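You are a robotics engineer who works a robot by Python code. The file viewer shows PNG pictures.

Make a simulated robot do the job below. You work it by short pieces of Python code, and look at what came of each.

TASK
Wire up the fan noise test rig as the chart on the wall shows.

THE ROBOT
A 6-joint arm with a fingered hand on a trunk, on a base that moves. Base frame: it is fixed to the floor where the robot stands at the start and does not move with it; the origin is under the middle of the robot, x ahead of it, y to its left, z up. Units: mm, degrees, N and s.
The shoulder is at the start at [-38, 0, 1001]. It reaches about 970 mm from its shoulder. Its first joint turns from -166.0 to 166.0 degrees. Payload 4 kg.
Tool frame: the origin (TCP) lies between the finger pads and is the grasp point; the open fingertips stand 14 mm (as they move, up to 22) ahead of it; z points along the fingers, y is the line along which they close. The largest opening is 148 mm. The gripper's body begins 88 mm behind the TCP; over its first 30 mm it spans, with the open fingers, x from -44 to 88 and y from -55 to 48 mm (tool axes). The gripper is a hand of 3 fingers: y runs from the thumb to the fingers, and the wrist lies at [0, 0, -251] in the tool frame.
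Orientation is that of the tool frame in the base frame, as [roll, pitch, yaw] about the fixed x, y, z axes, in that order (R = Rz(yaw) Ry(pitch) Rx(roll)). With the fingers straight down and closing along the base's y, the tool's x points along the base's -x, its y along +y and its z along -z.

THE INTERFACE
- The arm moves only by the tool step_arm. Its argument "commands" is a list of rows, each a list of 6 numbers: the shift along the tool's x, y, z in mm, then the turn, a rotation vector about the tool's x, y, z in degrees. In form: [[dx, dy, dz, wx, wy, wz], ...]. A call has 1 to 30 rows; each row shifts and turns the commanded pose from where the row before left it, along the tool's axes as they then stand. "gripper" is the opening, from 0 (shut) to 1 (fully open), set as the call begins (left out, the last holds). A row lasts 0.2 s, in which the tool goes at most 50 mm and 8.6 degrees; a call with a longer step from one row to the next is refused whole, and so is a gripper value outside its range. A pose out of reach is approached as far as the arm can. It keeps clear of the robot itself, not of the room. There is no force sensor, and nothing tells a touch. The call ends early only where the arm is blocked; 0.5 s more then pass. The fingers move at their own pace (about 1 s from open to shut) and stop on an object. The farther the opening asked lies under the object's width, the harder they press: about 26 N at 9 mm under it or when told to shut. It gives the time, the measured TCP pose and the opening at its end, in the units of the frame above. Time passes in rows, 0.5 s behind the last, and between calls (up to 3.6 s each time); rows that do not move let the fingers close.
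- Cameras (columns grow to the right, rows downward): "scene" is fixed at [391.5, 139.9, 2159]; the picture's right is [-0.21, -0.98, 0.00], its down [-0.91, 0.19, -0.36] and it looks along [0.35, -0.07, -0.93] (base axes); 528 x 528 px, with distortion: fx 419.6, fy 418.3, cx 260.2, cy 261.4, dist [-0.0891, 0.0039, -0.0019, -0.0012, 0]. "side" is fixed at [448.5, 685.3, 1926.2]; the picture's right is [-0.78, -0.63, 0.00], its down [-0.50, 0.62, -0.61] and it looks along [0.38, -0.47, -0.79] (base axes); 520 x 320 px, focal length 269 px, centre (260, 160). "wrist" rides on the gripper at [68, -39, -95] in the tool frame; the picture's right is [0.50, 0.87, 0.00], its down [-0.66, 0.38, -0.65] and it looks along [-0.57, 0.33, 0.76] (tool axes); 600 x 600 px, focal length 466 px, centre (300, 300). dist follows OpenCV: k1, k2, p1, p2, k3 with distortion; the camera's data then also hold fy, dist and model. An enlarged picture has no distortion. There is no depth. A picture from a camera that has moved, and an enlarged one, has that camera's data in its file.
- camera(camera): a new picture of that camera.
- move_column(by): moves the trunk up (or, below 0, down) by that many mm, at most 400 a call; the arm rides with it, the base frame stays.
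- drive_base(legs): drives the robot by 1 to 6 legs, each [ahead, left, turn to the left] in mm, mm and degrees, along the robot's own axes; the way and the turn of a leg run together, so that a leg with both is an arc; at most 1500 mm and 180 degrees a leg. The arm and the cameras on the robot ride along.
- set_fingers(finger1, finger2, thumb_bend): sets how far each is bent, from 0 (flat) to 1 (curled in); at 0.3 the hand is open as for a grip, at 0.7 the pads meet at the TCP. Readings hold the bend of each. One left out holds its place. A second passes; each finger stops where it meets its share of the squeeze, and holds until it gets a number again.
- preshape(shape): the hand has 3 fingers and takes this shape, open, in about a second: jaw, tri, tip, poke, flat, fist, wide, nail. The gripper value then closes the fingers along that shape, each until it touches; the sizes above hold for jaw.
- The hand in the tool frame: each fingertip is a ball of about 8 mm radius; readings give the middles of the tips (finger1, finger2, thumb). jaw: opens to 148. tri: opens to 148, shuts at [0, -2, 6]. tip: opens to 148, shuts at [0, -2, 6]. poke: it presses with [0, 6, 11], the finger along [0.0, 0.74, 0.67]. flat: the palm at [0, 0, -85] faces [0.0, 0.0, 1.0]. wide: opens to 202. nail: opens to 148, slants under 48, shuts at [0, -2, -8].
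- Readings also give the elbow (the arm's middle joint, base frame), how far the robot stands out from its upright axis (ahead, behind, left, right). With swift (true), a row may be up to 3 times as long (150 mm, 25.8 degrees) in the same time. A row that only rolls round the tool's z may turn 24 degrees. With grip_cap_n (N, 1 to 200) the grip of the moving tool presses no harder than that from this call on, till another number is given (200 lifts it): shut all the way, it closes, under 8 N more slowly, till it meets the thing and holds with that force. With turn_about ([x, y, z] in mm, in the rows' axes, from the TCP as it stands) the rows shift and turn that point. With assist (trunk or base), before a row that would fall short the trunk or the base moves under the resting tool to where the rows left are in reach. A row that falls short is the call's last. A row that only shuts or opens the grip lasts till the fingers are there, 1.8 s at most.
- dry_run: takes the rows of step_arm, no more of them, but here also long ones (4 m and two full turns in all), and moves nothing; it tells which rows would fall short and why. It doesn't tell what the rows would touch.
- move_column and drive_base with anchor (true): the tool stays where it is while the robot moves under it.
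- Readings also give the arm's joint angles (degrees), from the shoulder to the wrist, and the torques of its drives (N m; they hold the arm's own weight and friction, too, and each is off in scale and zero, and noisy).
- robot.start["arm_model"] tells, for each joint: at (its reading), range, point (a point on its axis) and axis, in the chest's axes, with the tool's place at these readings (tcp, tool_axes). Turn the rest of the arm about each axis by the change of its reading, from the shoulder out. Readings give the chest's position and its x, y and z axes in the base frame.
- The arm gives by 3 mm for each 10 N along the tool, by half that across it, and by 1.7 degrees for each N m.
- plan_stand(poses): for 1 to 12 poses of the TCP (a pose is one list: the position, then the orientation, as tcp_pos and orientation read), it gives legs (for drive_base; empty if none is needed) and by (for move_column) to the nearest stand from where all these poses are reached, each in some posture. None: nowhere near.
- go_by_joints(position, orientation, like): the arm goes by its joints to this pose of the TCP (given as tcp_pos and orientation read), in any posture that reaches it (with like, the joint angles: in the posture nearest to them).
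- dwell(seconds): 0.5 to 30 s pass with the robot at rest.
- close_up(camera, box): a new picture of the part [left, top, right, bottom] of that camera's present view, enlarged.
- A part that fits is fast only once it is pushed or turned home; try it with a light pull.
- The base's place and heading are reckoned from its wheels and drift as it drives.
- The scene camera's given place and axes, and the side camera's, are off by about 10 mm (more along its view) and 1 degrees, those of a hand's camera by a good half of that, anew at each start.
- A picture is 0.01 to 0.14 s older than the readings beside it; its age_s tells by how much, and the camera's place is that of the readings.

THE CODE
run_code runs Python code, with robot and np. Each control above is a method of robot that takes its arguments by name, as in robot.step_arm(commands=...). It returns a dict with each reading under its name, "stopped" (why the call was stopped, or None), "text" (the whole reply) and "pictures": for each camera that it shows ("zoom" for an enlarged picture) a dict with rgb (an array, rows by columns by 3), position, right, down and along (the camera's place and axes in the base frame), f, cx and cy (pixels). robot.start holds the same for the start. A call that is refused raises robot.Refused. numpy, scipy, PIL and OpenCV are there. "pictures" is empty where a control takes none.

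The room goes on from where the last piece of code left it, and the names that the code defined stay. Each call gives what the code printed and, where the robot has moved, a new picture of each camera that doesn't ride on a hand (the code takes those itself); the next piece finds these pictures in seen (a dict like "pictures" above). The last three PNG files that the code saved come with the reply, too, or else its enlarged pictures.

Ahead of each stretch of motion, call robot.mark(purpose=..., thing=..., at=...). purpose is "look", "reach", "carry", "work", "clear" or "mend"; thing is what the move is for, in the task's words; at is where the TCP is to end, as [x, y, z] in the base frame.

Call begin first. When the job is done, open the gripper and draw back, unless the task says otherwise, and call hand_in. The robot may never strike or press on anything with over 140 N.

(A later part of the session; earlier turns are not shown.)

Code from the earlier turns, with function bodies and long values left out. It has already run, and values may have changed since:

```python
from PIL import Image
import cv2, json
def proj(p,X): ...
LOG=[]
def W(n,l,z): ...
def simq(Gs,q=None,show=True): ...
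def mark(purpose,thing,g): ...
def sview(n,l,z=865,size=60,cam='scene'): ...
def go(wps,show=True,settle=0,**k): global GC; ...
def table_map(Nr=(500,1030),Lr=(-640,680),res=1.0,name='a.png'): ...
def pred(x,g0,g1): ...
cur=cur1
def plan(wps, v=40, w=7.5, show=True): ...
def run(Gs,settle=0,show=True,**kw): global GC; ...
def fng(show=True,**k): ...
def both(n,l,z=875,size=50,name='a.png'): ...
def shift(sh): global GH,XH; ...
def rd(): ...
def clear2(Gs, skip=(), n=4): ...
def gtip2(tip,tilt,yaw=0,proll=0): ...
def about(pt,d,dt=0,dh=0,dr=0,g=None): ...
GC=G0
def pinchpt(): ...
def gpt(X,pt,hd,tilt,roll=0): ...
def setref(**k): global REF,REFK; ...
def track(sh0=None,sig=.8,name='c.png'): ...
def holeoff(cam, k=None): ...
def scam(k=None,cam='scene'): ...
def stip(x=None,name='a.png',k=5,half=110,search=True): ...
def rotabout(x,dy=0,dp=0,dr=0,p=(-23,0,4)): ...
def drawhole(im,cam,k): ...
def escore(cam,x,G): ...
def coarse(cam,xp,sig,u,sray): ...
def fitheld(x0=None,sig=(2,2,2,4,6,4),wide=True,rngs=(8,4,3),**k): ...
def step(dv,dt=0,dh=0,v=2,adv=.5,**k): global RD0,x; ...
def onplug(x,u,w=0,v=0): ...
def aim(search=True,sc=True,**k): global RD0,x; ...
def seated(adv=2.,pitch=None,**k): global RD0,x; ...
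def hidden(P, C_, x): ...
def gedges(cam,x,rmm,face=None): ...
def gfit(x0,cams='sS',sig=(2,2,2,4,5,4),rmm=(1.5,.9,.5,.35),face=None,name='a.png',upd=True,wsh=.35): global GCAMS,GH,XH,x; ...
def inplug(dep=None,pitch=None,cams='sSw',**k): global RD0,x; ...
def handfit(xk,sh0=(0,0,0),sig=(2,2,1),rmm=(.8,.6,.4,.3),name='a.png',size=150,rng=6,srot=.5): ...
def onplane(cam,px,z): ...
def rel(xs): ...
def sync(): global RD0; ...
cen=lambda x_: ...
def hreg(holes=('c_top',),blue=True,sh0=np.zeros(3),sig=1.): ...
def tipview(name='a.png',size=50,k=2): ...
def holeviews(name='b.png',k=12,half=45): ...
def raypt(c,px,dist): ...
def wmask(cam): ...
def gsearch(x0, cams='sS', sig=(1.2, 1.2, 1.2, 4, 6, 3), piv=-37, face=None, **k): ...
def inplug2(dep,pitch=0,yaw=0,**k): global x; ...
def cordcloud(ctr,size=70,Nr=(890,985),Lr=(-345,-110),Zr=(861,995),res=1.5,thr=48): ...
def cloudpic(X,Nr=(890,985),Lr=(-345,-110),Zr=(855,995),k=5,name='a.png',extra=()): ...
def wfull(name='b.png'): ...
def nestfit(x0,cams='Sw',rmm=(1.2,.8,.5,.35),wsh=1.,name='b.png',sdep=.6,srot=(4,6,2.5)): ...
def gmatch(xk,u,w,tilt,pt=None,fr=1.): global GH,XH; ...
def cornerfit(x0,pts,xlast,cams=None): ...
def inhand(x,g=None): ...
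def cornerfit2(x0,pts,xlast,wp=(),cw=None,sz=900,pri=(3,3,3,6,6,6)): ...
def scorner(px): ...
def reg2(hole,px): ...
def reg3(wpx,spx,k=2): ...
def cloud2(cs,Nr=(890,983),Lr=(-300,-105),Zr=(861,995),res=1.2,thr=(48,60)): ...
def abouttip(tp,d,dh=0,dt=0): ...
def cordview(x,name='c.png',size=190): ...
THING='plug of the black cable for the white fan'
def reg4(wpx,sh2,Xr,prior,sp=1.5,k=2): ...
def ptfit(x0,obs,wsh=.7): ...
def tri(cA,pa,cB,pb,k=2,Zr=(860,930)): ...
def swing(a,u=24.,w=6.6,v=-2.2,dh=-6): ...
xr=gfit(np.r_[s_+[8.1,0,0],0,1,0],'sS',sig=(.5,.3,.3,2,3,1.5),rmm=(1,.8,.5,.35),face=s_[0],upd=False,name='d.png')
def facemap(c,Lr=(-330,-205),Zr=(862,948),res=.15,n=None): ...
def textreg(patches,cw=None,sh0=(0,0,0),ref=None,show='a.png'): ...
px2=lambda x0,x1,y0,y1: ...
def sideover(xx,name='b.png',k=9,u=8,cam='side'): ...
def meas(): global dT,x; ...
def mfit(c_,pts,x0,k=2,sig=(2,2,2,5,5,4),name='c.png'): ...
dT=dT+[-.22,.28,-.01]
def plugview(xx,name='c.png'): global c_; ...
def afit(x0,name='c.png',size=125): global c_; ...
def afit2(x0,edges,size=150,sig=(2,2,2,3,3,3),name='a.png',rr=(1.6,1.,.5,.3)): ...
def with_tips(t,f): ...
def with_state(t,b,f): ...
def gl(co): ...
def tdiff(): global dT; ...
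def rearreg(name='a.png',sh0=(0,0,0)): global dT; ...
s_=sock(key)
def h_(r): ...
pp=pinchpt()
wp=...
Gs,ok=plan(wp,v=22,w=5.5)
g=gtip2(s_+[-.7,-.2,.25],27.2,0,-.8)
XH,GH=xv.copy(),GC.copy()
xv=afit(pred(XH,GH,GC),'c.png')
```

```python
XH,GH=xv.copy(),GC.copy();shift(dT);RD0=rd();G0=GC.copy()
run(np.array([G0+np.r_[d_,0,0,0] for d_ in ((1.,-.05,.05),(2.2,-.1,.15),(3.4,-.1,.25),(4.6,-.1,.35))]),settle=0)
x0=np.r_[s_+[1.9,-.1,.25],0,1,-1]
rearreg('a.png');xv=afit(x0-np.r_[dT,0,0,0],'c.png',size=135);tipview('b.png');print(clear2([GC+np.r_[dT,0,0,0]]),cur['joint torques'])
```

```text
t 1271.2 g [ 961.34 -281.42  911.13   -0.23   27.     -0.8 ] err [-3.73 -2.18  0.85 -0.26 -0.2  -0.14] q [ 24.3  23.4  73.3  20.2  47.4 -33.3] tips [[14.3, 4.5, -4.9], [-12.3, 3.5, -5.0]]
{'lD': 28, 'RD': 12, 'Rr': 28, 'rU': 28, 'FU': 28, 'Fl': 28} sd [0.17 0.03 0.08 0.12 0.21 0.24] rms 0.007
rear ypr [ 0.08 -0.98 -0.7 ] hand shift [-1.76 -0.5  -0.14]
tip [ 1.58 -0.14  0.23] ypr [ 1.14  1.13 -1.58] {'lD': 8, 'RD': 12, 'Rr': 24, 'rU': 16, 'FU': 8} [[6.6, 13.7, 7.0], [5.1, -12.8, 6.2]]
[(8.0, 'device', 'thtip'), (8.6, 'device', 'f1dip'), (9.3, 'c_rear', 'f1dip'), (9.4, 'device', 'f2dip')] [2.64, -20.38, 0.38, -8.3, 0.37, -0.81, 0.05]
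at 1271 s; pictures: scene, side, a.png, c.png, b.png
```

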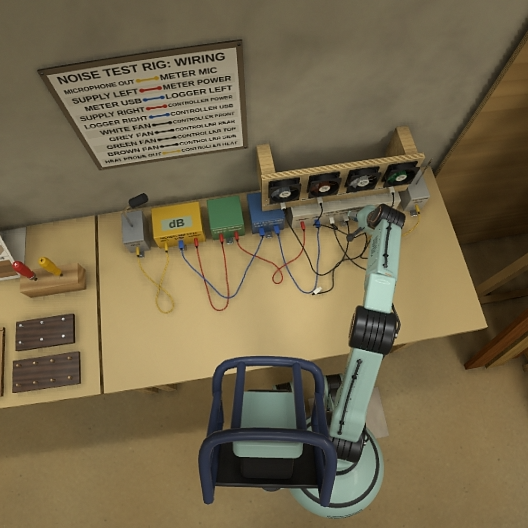

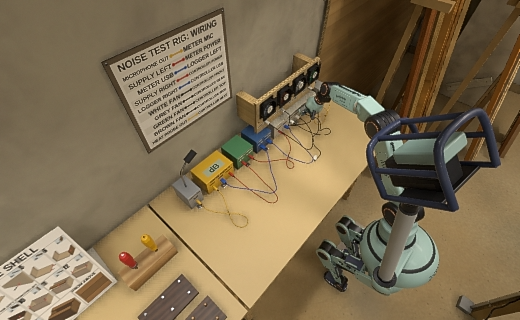

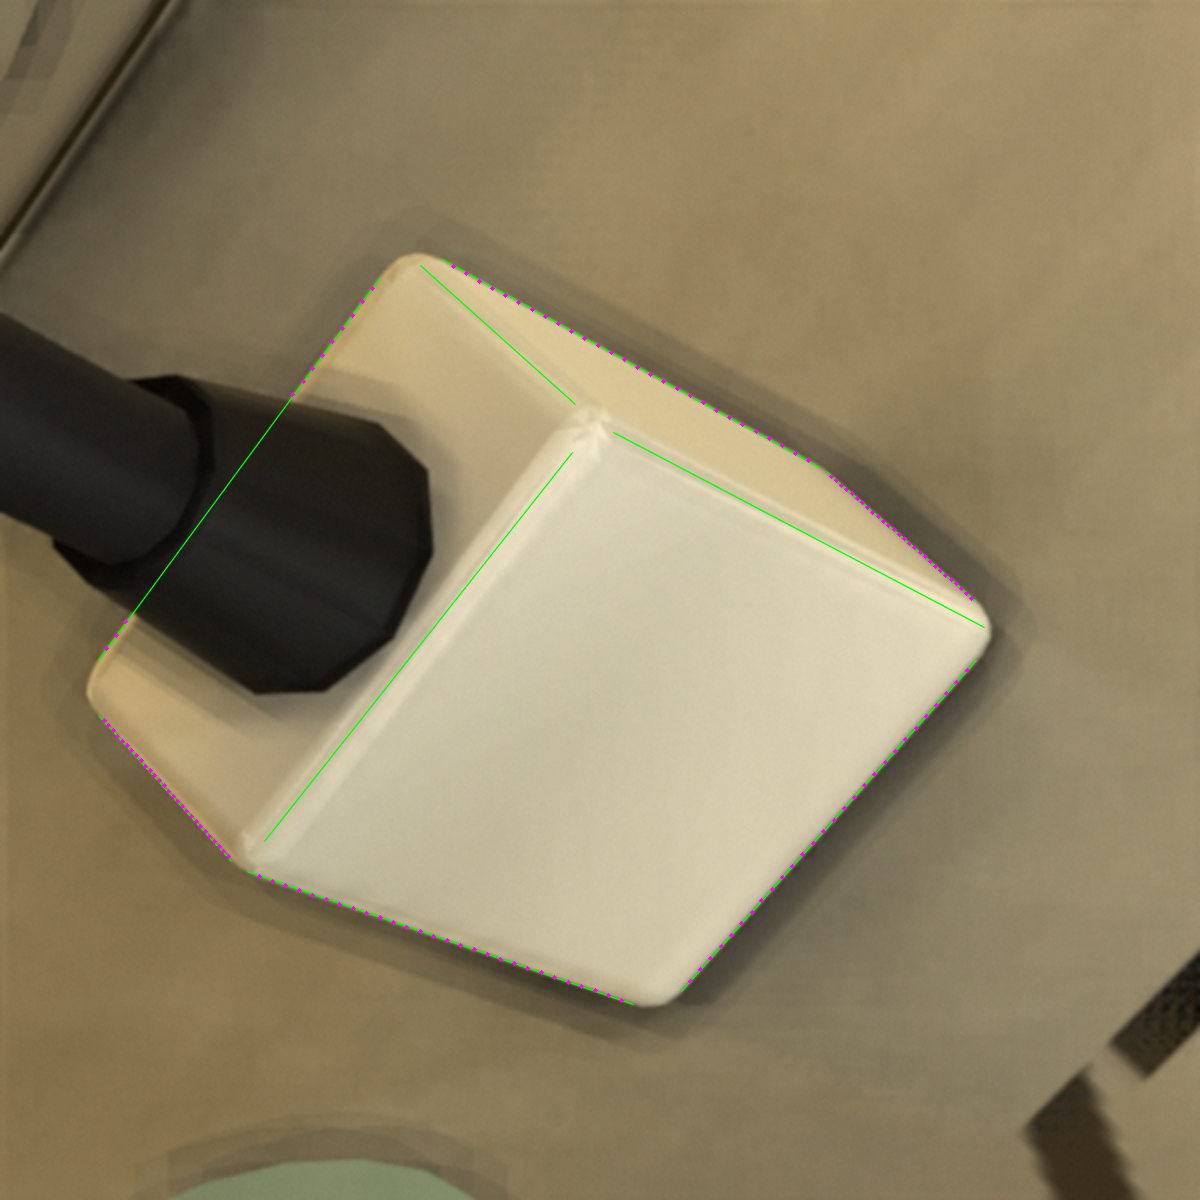

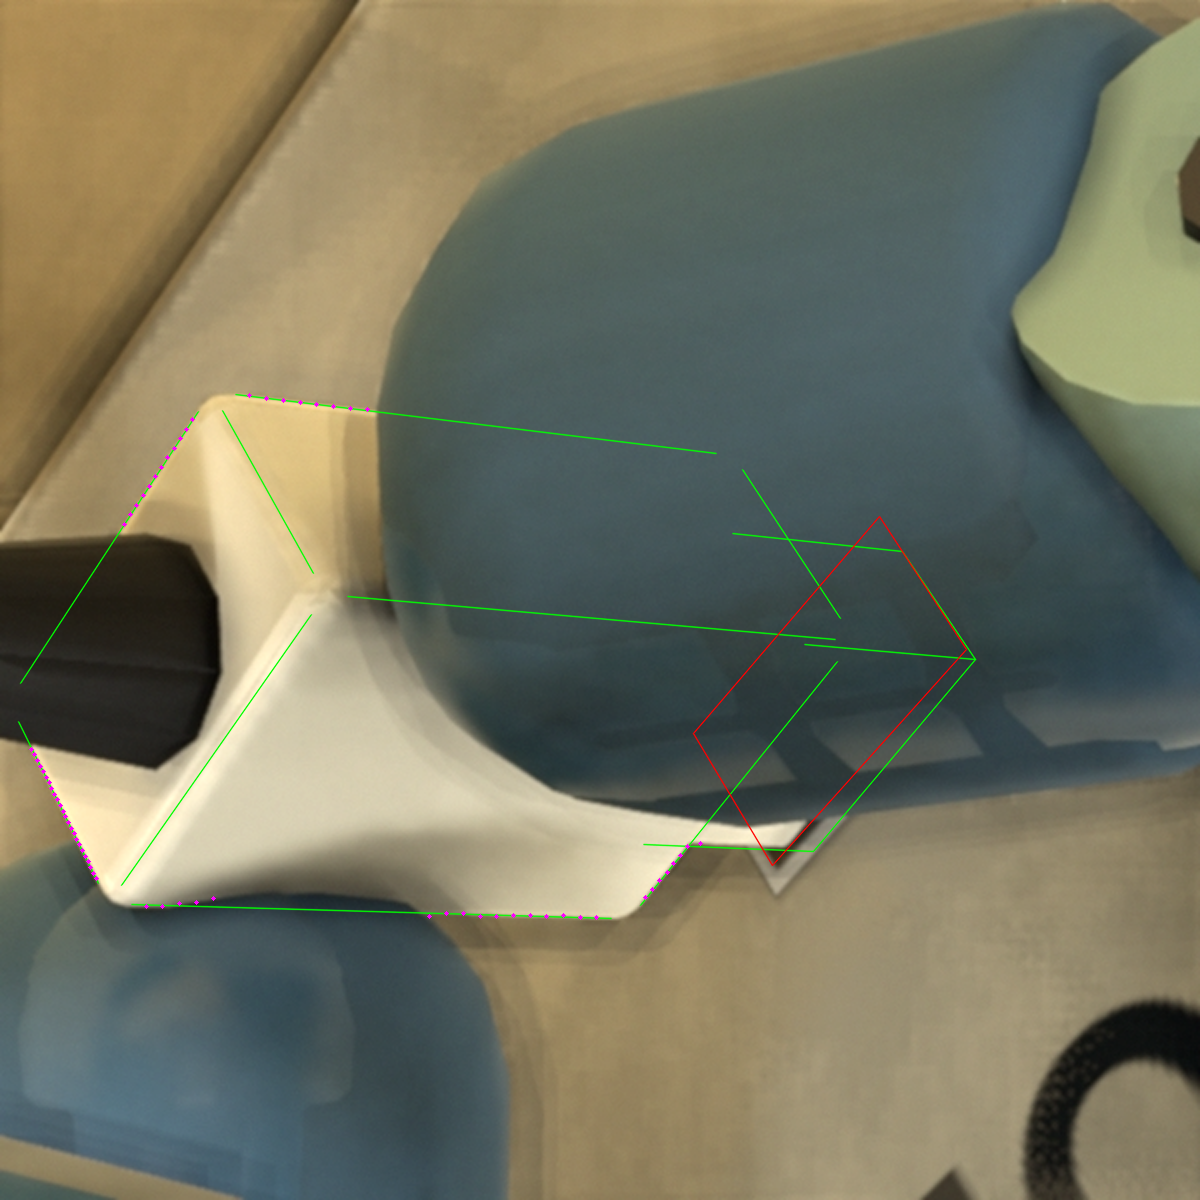

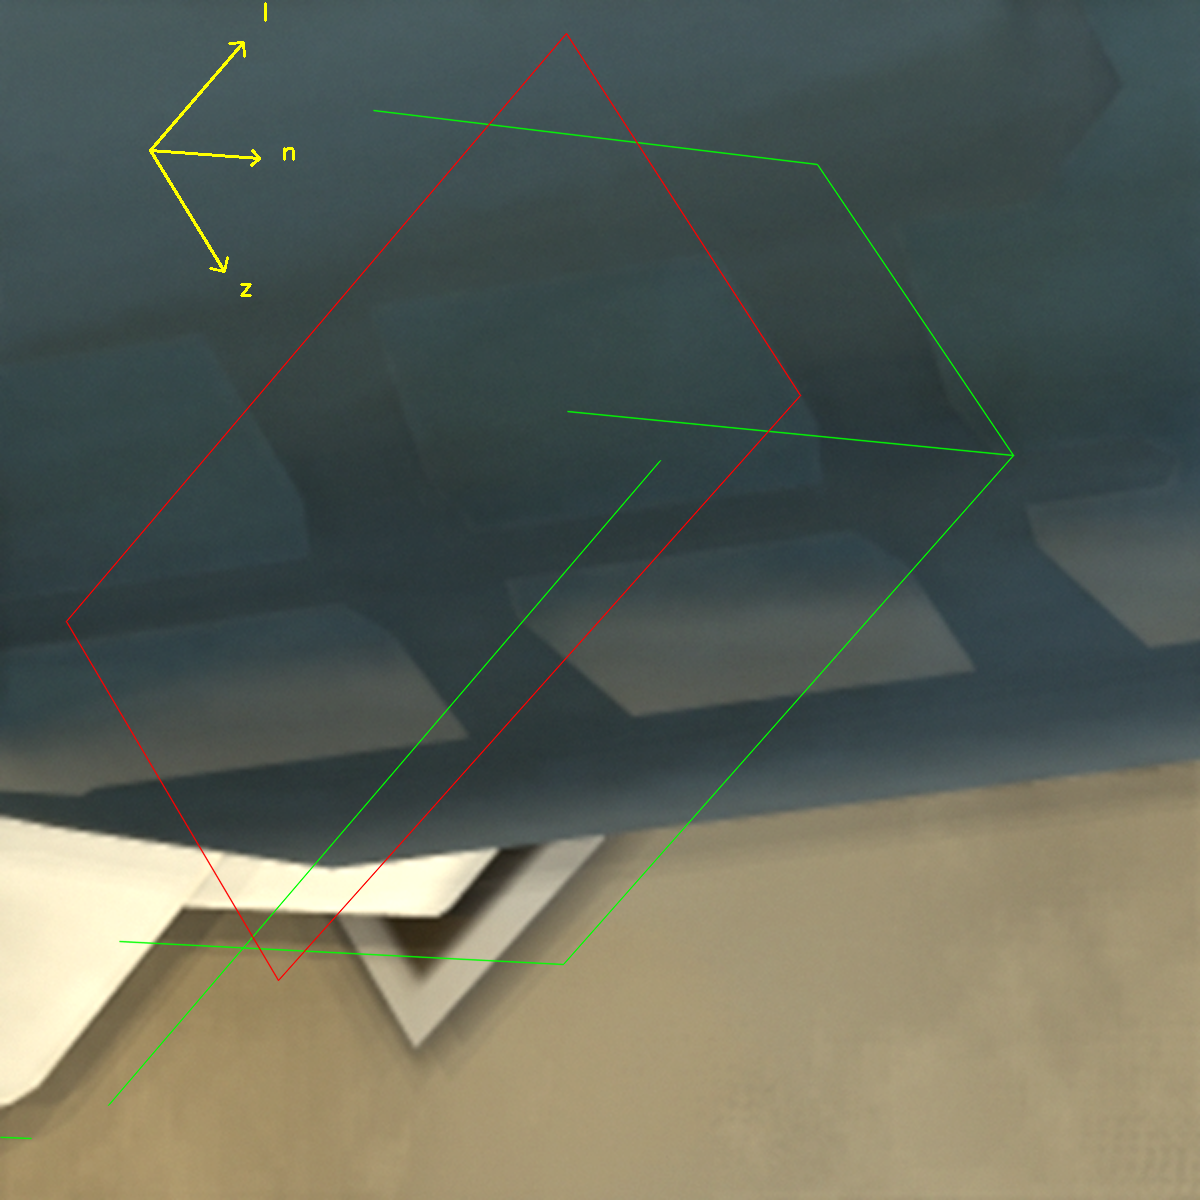

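```python
XH,GH=xv.copy(),GC.copy();shift(dT);RD0=rd();G0=GC.copy()
run(np.array([G0+np.r_[d_,0,0,0] for d_ in ((1.,.2,.1),(2.,.45,.2),(3.,.5,.3),(4.,.3,.4))]),settle=0)
x0=np.r_[s_+[2.2,-.15,.25],0,1,-1]
rearreg('a.png',(-1,0,0));xv=afit(x0-np.r_[dT,0,0,0],'c.png',size=135);tipview('b.png');print(clear2([GC+np.r_[dT,0,0,0]]),cur['joint torques'])
```

```text
t 1272.3 g [ 965.89 -280.77  913.34   -0.03   27.1    -0.8 ] err [-1.41 -1.33  2.79 -0.06 -0.1  -0.14] q [ 24.1  24.1  71.9  19.9  47.9 -32.7] tips [[14.3, 4.5, -4.9], [-11.3, 3.7, -5.9]]
{'lD': 28, 'RD': 12, 'Rr': 28, 'rU': 28, 'FU': 28, 'Fl': 28} sd [0.15 0.03 0.08 0.12 0.22 0.24] rms 0.006
rear ypr [ 0.1  -1.06 -0.68] hand shift [ 1.21 -0.05  0.72]
tip [ 2.06 -0.02  0.3 ] ypr [ 0.44  2.59 -0.72] {'lD': 15, 'RD': 12, 'Rr': 24, 'rU': 14, 'FU': 8} [[11.3, 13.6, 8.2], [10.0, -12.0, 8.7]]
[(2.8, 'device', 'thtip'), (3.4, 'device', 'f1dip'), (3.9, 'device', 'f2dip'), (9.9, 'c_rear', 'f1dip')] [2.79, -20.66, 0.47, -8.15, 0.24, -0.67, 0.16]
at 1273 s; pictures: scene, side, a.png, c.png, b.png
```

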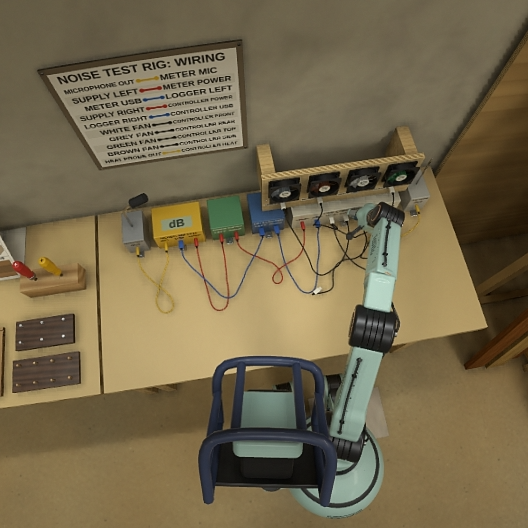

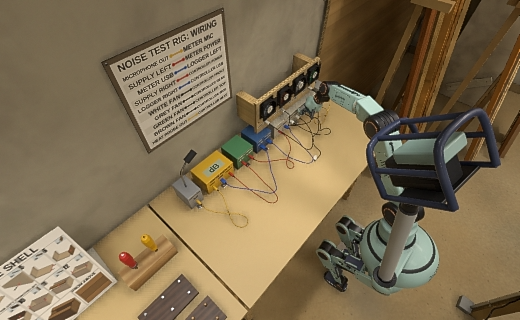

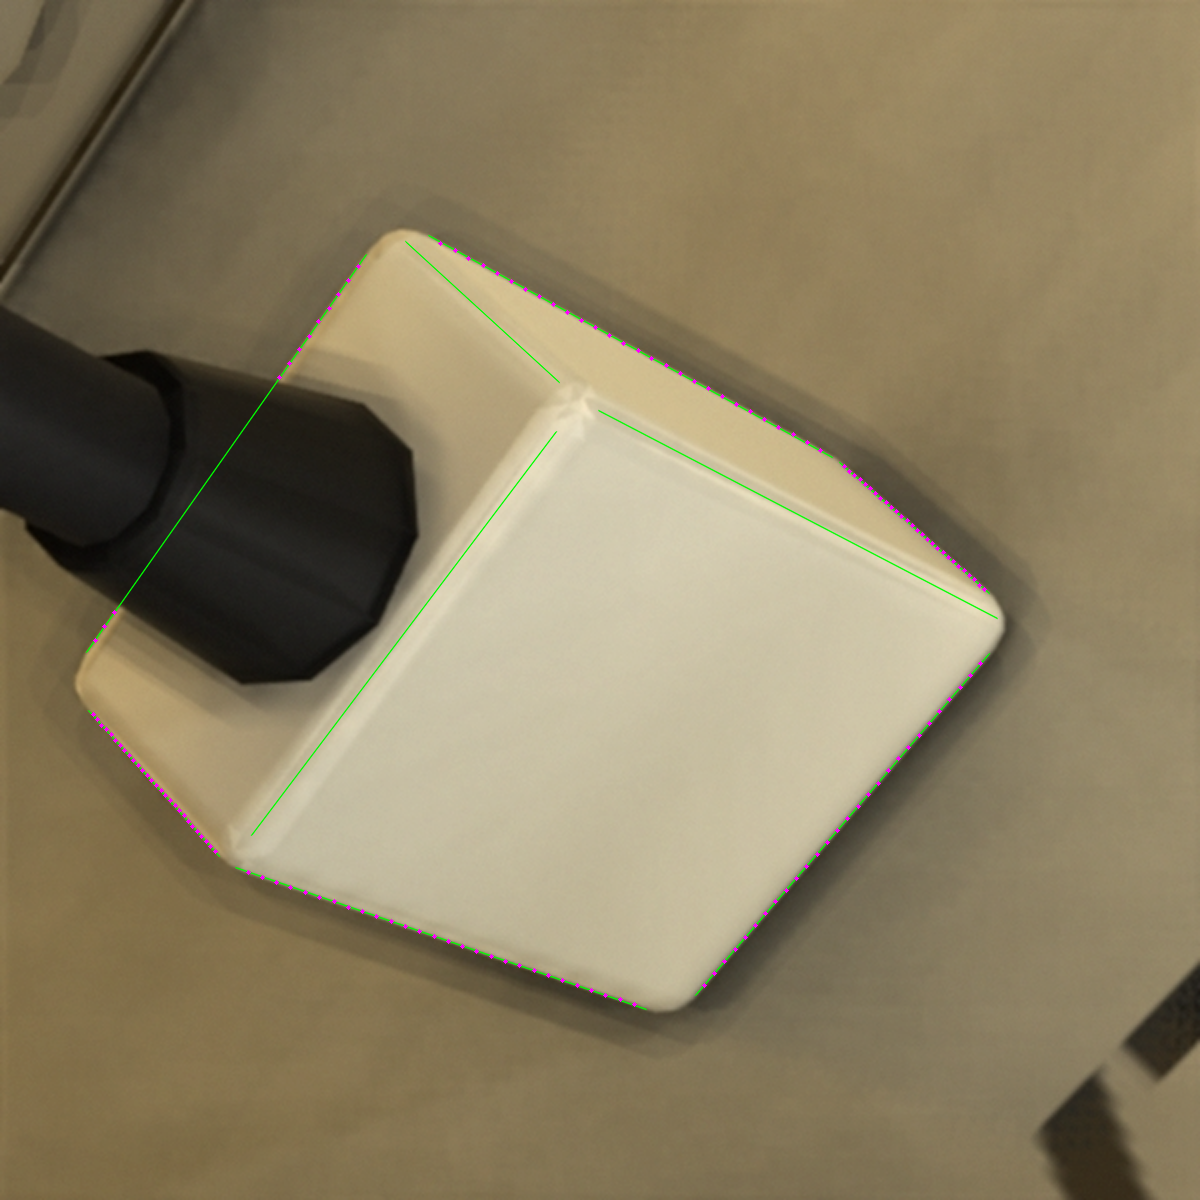

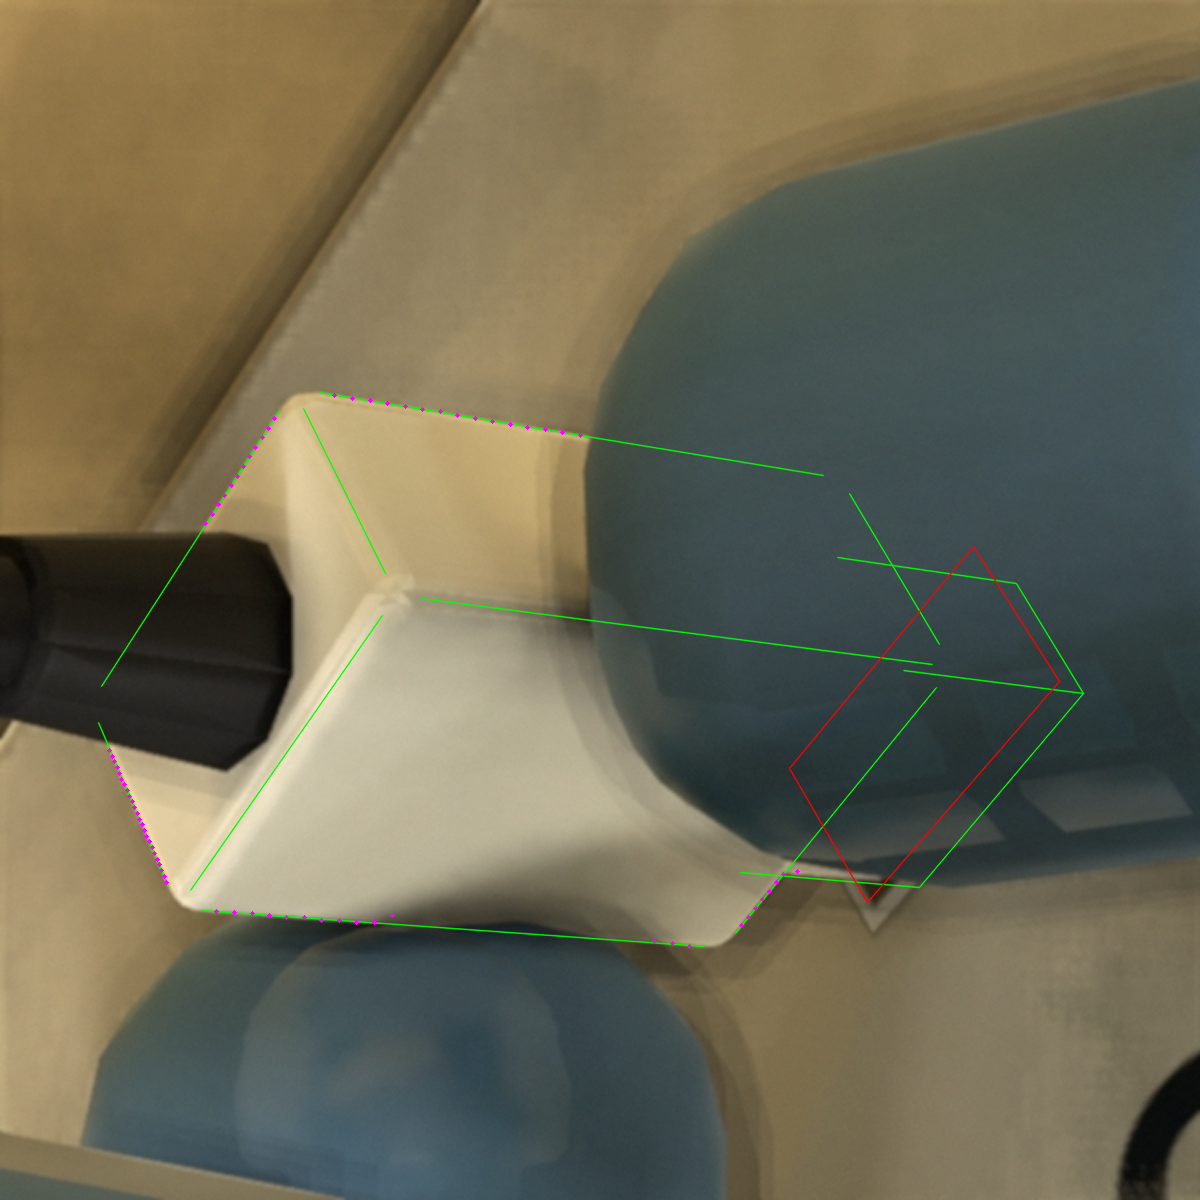

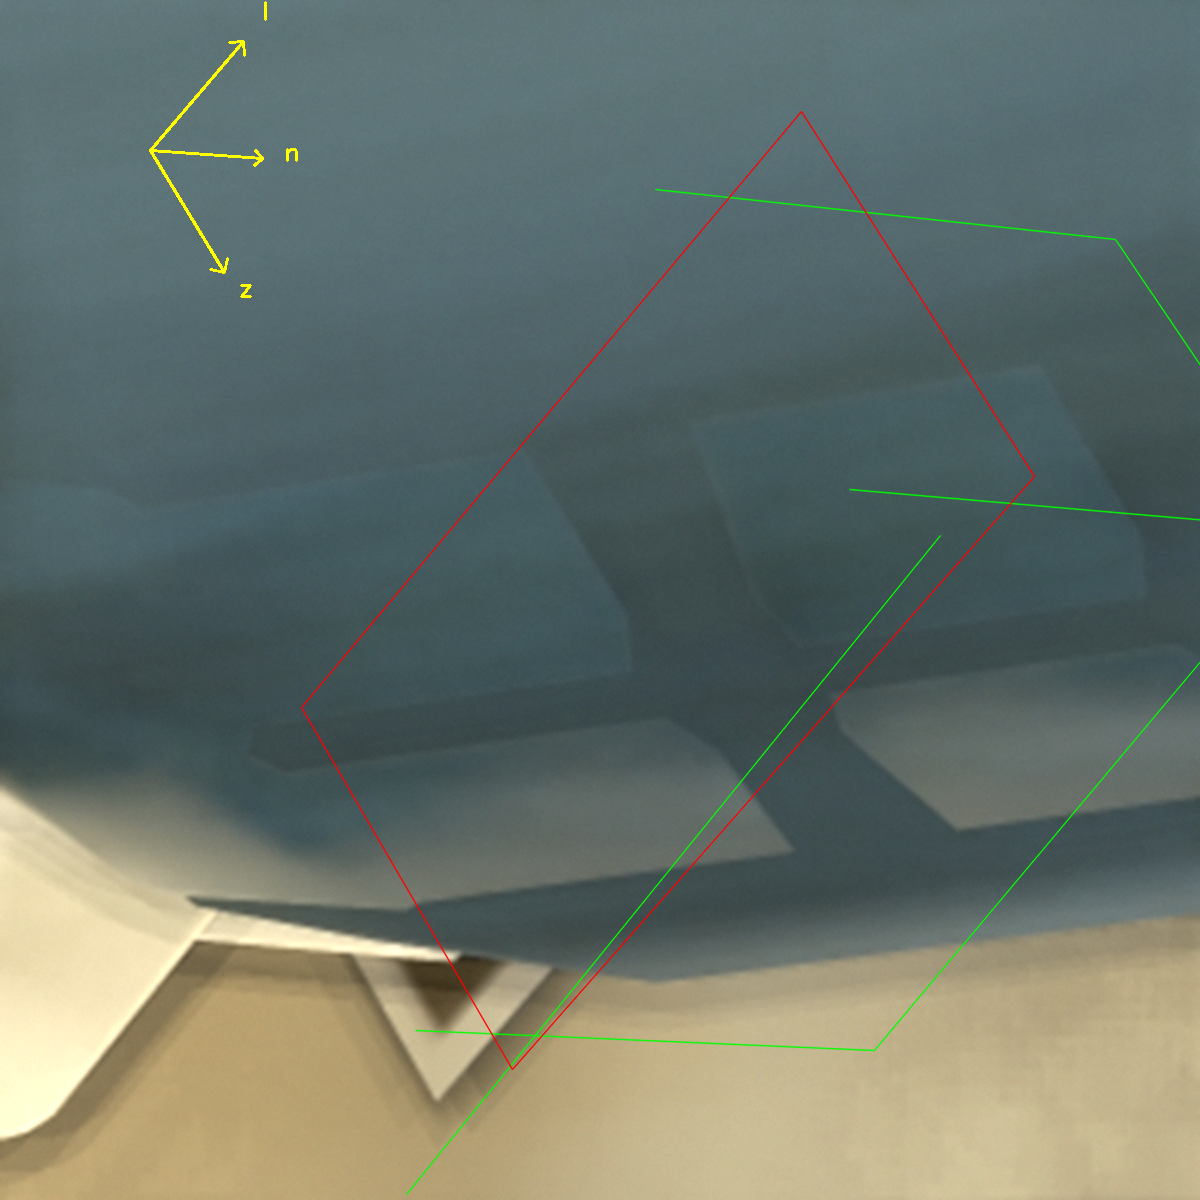

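```python
XH,GH=xv.copy(),GC.copy();shift(dT+[0,.05,-.15]);RD0=rd();pp=pinchpt()
Gs=np.array([about(pp,np.array(d_,float),dt=t_,dh=h_,dr=r_) for d_,t_,h_,r_ in (((-.8,0,1.),0,0,0),((-5.5,0,14),1.5,0,0),((-14,0,28),8,0,0),((-22,0,32),14,0,.3),((-25,0,32),16.8,0,.6))])
mark('clear',THING,Gs[-1]);print(clear2(Gs[1:]))
run(Gs,gripper=.16,grip_cap_n=18,settle=1);print(cur['bend'],cur['fingertips'])
fng(a=.63,b=.63,t=1)
wfull('c.png')
xk,sh=nestfit(np.r_[s_+[1.8,0,0],0,2,0],rmm=(1.8,1.2,.8,.5,.35));both(*(s_+[-25,10,-10]),40,'a.png')
```

```text
[(9.2, 'device', 'f1dip'), (9.3, 'device', 'thtip'), (9.7, 'device', 'f2dip'), (21.2, 'c_rear', 'f1tipdip')]
t 1274.1 g [ 939.63 -280.03  943.26   -0.03   43.9    -0.1 ] err [-2.67 -0.54 -0.2  -0.06 -0.1  -0.04] q [ 28.4  13.3  92.5  51.1  30.8 -63.4] tips [[17.8, 10.2, -8.6], [-17.3, 10.2, -7.9]]
[0.68, 0.69, 0.57] [[17.8, 10.2, -8.6], [-17.3, 10.2, -7.9], [0.5, -19.0, -8.8]]
t 1275.4 bend [0.7, 0.7, 0.94] [[11.9, 6.6, 0.1], [-11.9, 7.4, -0.4], [0.3, 18.4, -29.4]] w 18.7
nest [ 1.71  0.01 -0.02] [-0.51  2.33 -0.27] hand shift [0.7  0.   1.25]
at 1276 s; pictures: scene, side, c.png, b.png, a.png
```

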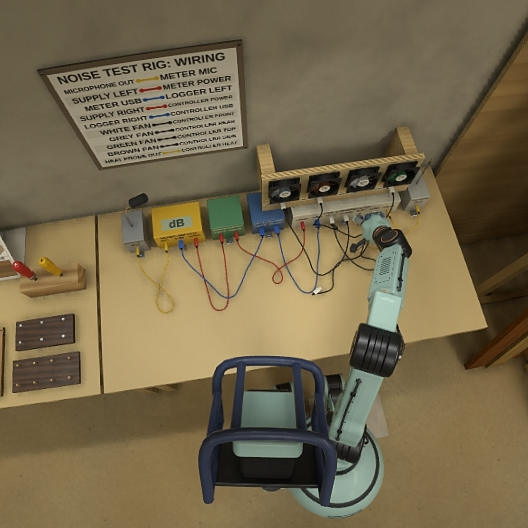

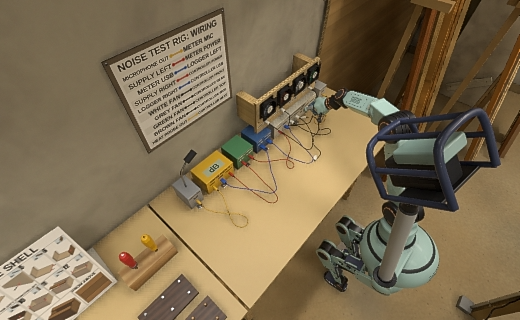

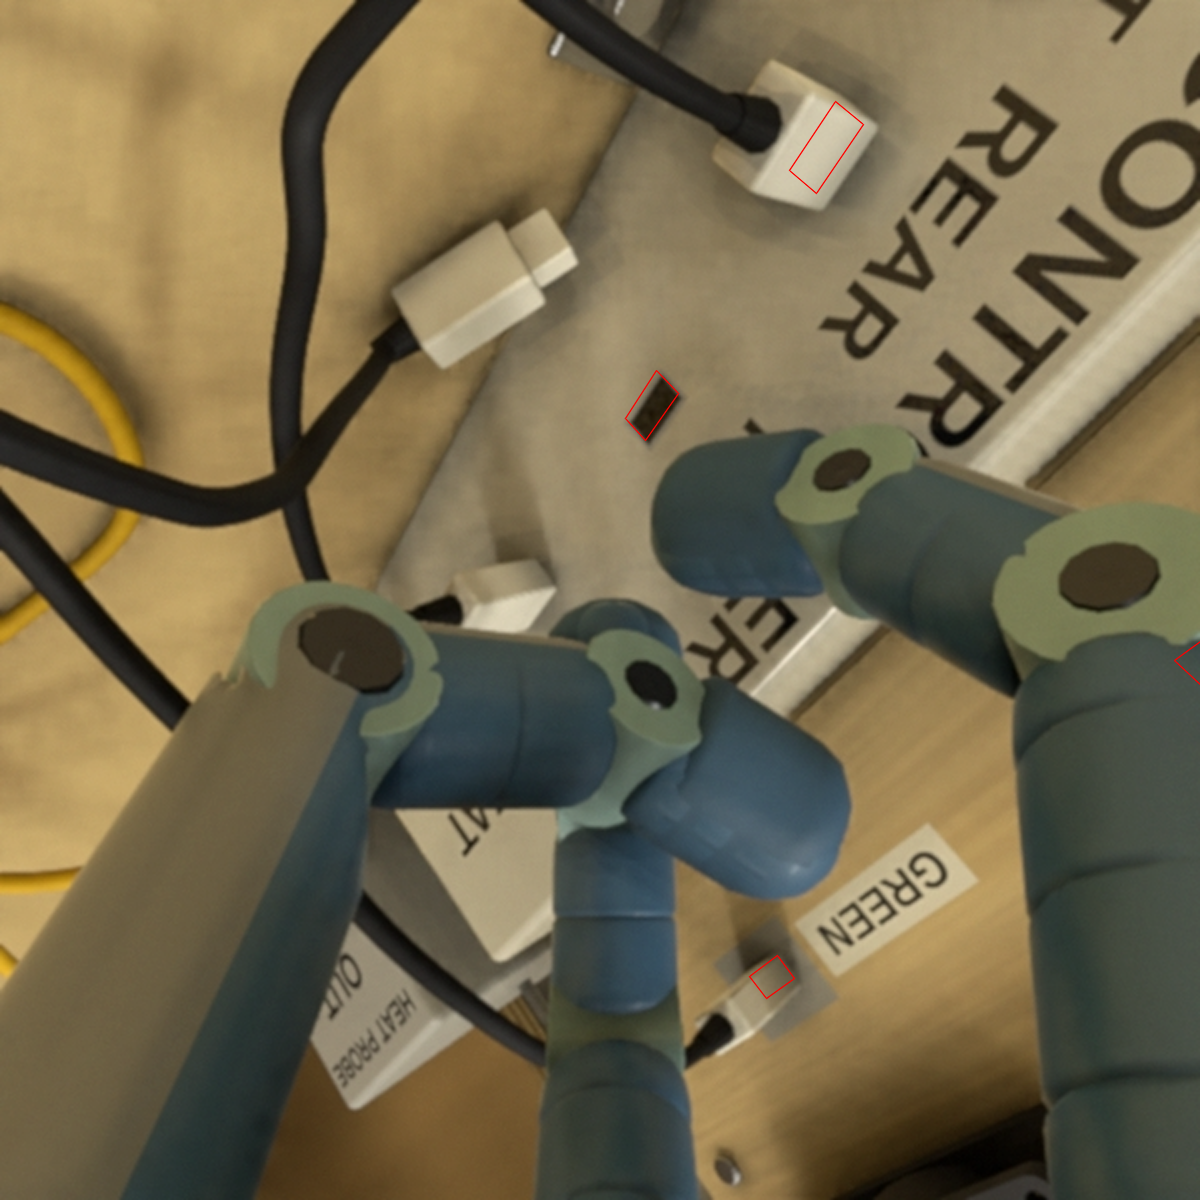

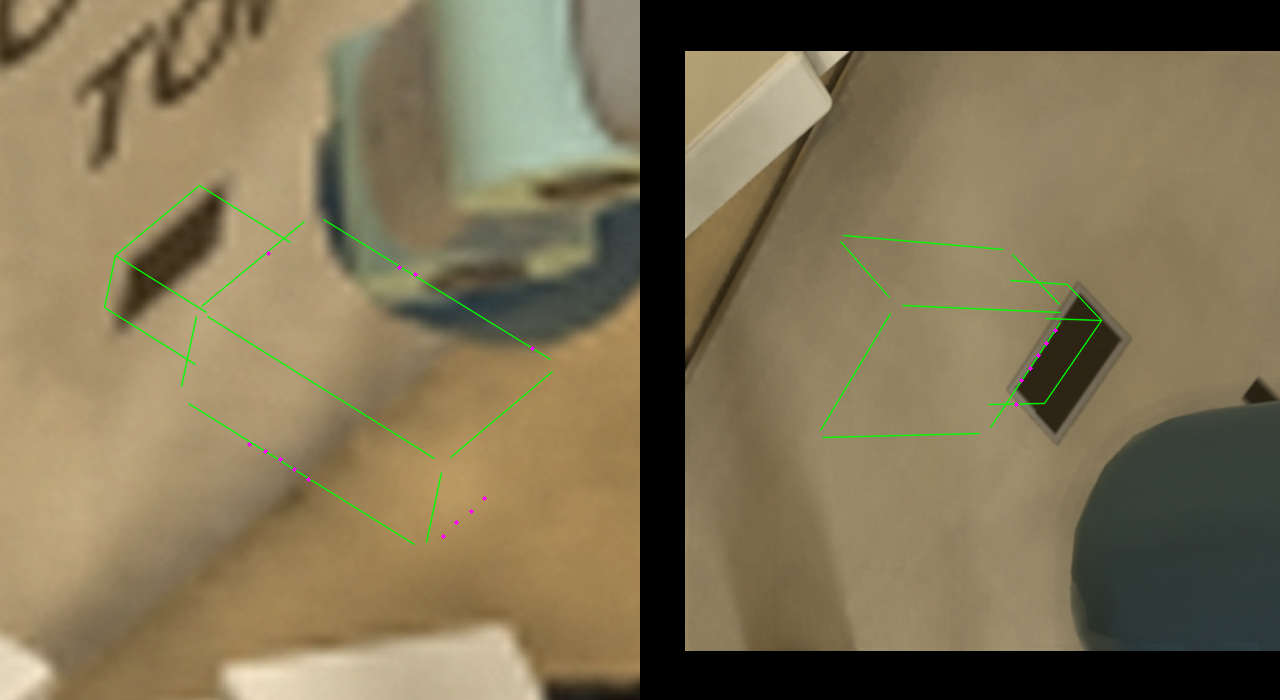

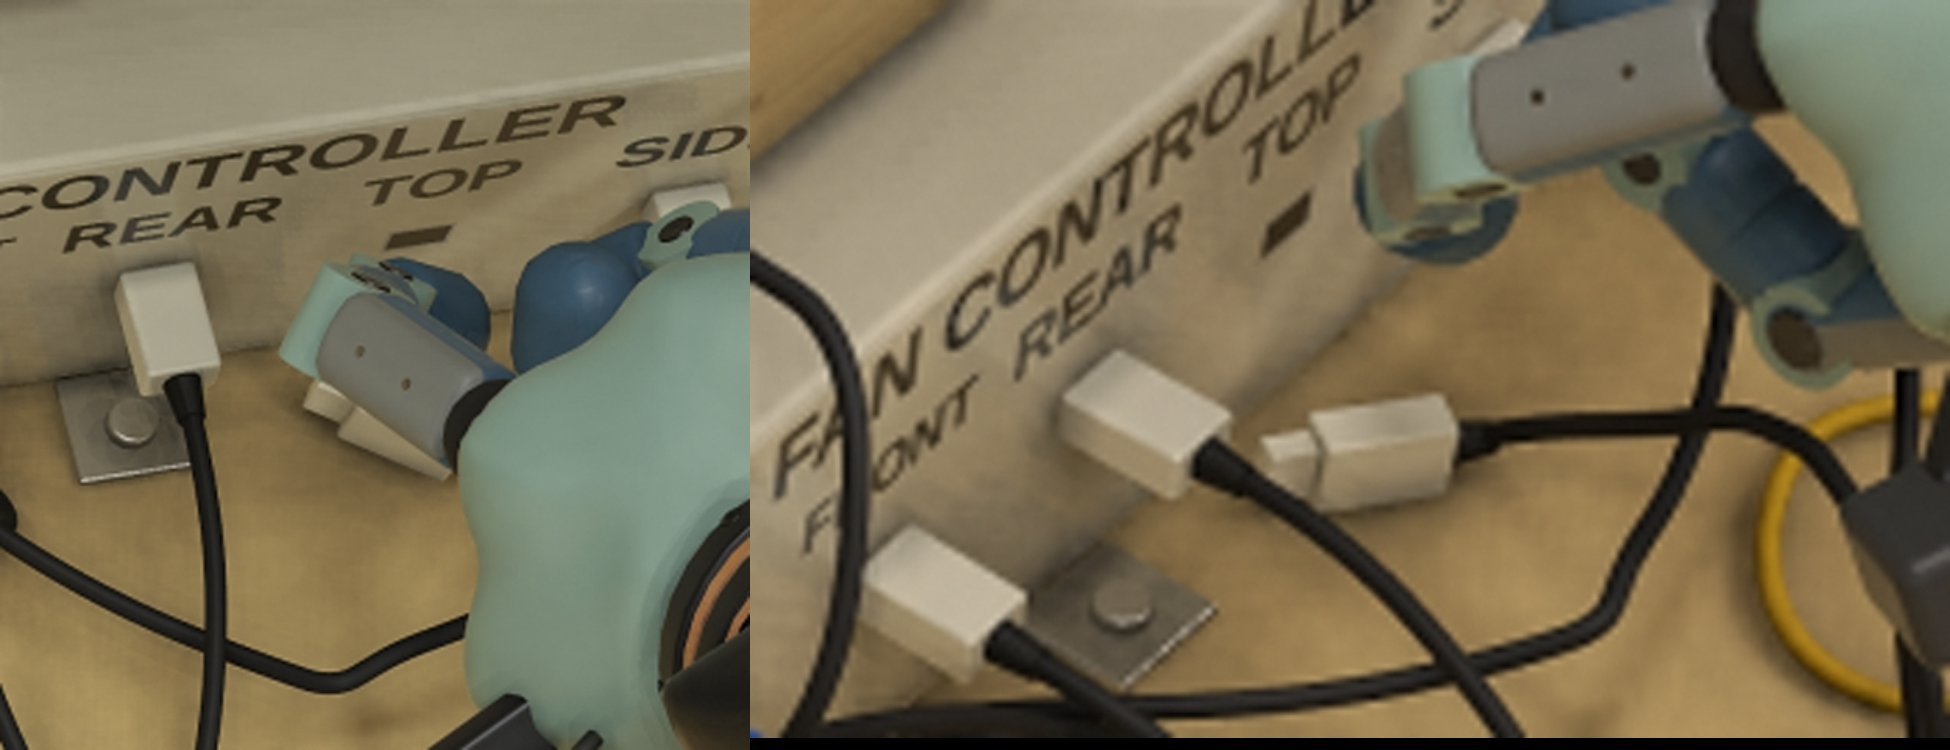

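```python
cA=sview(1000,-240,960,60);cB=sview(1000,-240,960,50,'side')
for c,nm in ((cA,'a.png'),(cB,'b.png')):
    k=2;big=cv2.resize(np.clip(c['rgb']*1.3,0,255).astype(np.uint8),None,fx=k,fy=k,interpolation=cv2.INTER_CUBIC)
    for n_,z_,col in ((984.4,949.6,(255,0,0)),(1019.3,949.6,(0,255,0)),(994.3,1038,(0,128,255))):
        for l_ in range(-330,-150,30):
            p=proj(c,np.array([W(n_,l_,z_),W(n_,l_+8,z_)]))*k+.5;cv2.line(big,tuple(p[0].round().astype(int).tolist()),tuple(p[1].round().astype(int).tolist()),col,1,cv2.LINE_AA)
    Image.fromarray(big).save(nm)
for i,r in enumerate(LOG):
    if 1020<r['time']<1042 or 1064<r['time']<1078: print(i,r['time'],r['tcp_pos'],r['orientation'],np.array(r['fingertips'])[:2].ravel().tolist(),r['joint torques'])
t=table_map((700,1030),(-420,-60),.33,'c.png')
```

```text
617 1020.5 [931.6, -326.3, 901.8] [136.4, -1.2, 84.0] [10.8, 6.7, 6.5, -9.9, 6.0, 6.1] [3.16, -18.2, 0.28, -7.23, 0.47, -0.35, 0.06]
618 1021.5 [931.6, -326.3, 901.7] [136.4, -1.2, 83.9] [8.0, 3.4, 4.7, -8.8, 4.2, 5.9] [3.29, -18.25, 0.44, -7.57, 0.36, -0.39, 0.11]
619 1027.0 [972.5, -65.3, 999.7] [136.1, 0.5, 86.7] [7.5, 4.7, 5.2, -7.9, 5.0, 5.6] [1.39, -16.43, 0.83, -7.79, -0.02, -0.88, 0.14]
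620 1028.5 [975.5, -65.5, 994.0] [130.2, -2.7, 88.2] [7.5, 4.7, 5.2, -7.9, 5.0, 5.6] [1.35, -16.45, 0.47, -7.76, 0.09, -0.78, 0.13]
621 1029.4 [977.5, -65.1, 994.3] [131.5, -2.5, 86.6] [7.5, 4.7, 5.2, -7.9, 5.0, 5.6] [0.95, -16.44, 0.61, -8.11, -0.05, -0.91, 0.12]
622 1029.9 [976.3, -64.9, 995.2] [131.5, -2.5, 86.6] [7.5, 4.7, 5.2, -7.9, 5.0, 5.6] [1.51, -16.09, 0.61, -7.99, 0.01, -0.93, 0.07]
623 1030.4 [975.8, -64.1, 995.0] [131.5, -2.5, 86.6] [7.5, 4.7, 5.2, -7.9, 5.0, 5.6] [1.24, -16.46, 0.3, -7.75, 0.0, -0.92, 0.1]
624 1031.9 [980.0, -64.0, 994.9] [131.5, -2.4, 86.7] [8.4, 3.3, 6.1, -7.8, 4.8, 5.1] [1.81, -16.69, 0.49, -8.22, 0.02, -1.18, 0.09]
625 1033.2 [982.9, -65.1, 994.9] [131.5, -2.4, 86.7] [7.0, 1.9, 4.8, -8.1, 2.3, 5.3] [1.65, -15.73, 0.44, -9.38, -0.13, -1.48, 0.14]
626 1034.8 [989.3, -64.9, 997.4] [131.6, -2.4, 86.7] [8.0, -0.1, 4.8, -7.6, -1.1, 3.9] [1.71, -15.97, 0.82, -10.34, 0.0, -2.15, 0.11]
627 1036.2 [993.9, -66.4, 1000.3] [131.8, -2.4, 86.6] [8.9, -2.7, 3.7, -7.0, -2.9, 3.6] [0.7, -14.66, 0.45, -11.84, 0.15, -3.27, 0.1]
628 1037.1 [987.7, -66.7, 994.3] [131.3, -2.4, 86.7] [9.8, 2.8, 4.9, -5.9, 2.1, 5.5] [0.02, -16.11, 0.18, -7.94, 0.15, -1.03, 0.1]
629 1038.3 [988.9, -65.4, 995.2] [131.5, -2.5, 86.7] [18.9, 10.4, 6.1, -18.0, 10.4, 6.5] [1.3, -16.94, 0.48, -7.79, 0.04, -0.8, 0.11]
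630 1039.2 [920.3, -58.5, 1020.5] [131.5, -2.3, 86.7] [17.7, 10.0, 5.8, -18.0, 10.4, 6.5] [1.57, -14.09, 0.58, -7.87, 0.02, -0.74, 0.07]
647 1065.1 [933.3, -319.4, 901.2] [136.0, -2.8, 76.6] [6.0, 2.1, 5.0, -9.2, 2.7, 6.5] [3.09, -18.39, 0.48, -7.0, 0.34, -0.55, 0.03]
648 1068.0 [932.7, -227.4, 927.5] [139.9, 0.0, 85.7] [5.9, 2.8, 5.1, -7.6, 3.8, 5.9] [2.5, -16.78, 0.35, -7.41, 0.22, -0.63, 0.1]
649 1069.8 [932.4, -225.9, 907.4] [136.6, 0.6, 90.1] [5.9, 2.8, 5.1, -7.6, 3.8, 5.9] [2.27, -16.45, 0.32, -6.91, 0.31, -0.4, 0.07]
650 1070.6 [935.5, -226.7, 907.0] [136.6, 0.6, 90.1] [5.9, 2.8, 5.1, -7.6, 3.8, 5.9] [2.8, -16.92, 0.26, -7.45, 0.33, -0.36, 0.08]
651 1071.1 [935.5, -226.7, 907.2] [136.6, 0.6, 90.1] [5.9, 2.8, 5.1, -7.6, 3.8, 5.9] [2.5, -17.02, 0.58, -7.24, 0.28, -0.39, 0.09]
652 1072.2 [938.3, -228.8, 907.9] [136.6, 0.6, 90.1] [6.0, 2.3, 5.4, -8.1, 3.3, 6.3] [2.09, -16.5, 0.63, -9.01, 0.65, -0.81, 0.04]
653 1073.8 [944.7, -227.7, 909.8] [136.7, 0.6, 90.0] [6.4, -0.9, 3.9, -8.2, -1.2, 4.1] [0.52, -16.87, 0.45, -10.85, 0.81, -1.29, 0.07]
654 1075.3 [952.5, -228.0, 910.3] [136.8, 0.5, 90.0] [6.1, -2.7, 4.2, -8.8, -2.8, 2.1] [0.89, -15.8, 0.45, -11.31, 1.1, -2.05, 0.01]
655 1076.2 [944.0, -228.3, 906.8] [136.4, 0.6, 90.1] [3.8, 3.1, 5.3, -9.2, 2.0, 5.0] [4.07, -16.64, 0.47, -6.64, 0.1, -0.59, 0.11]
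656 1077.5 [945.1, -228.8, 907.1] [136.7, 0.5, 90.1] [18.3, 9.9, 6.8, -18.2, 9.5, 5.9] [2.5, -17.1, 0.46, -7.48, 0.32, -0.41, 0.13]
at 1276 s; pictures: a.png, b.png, c.png
```

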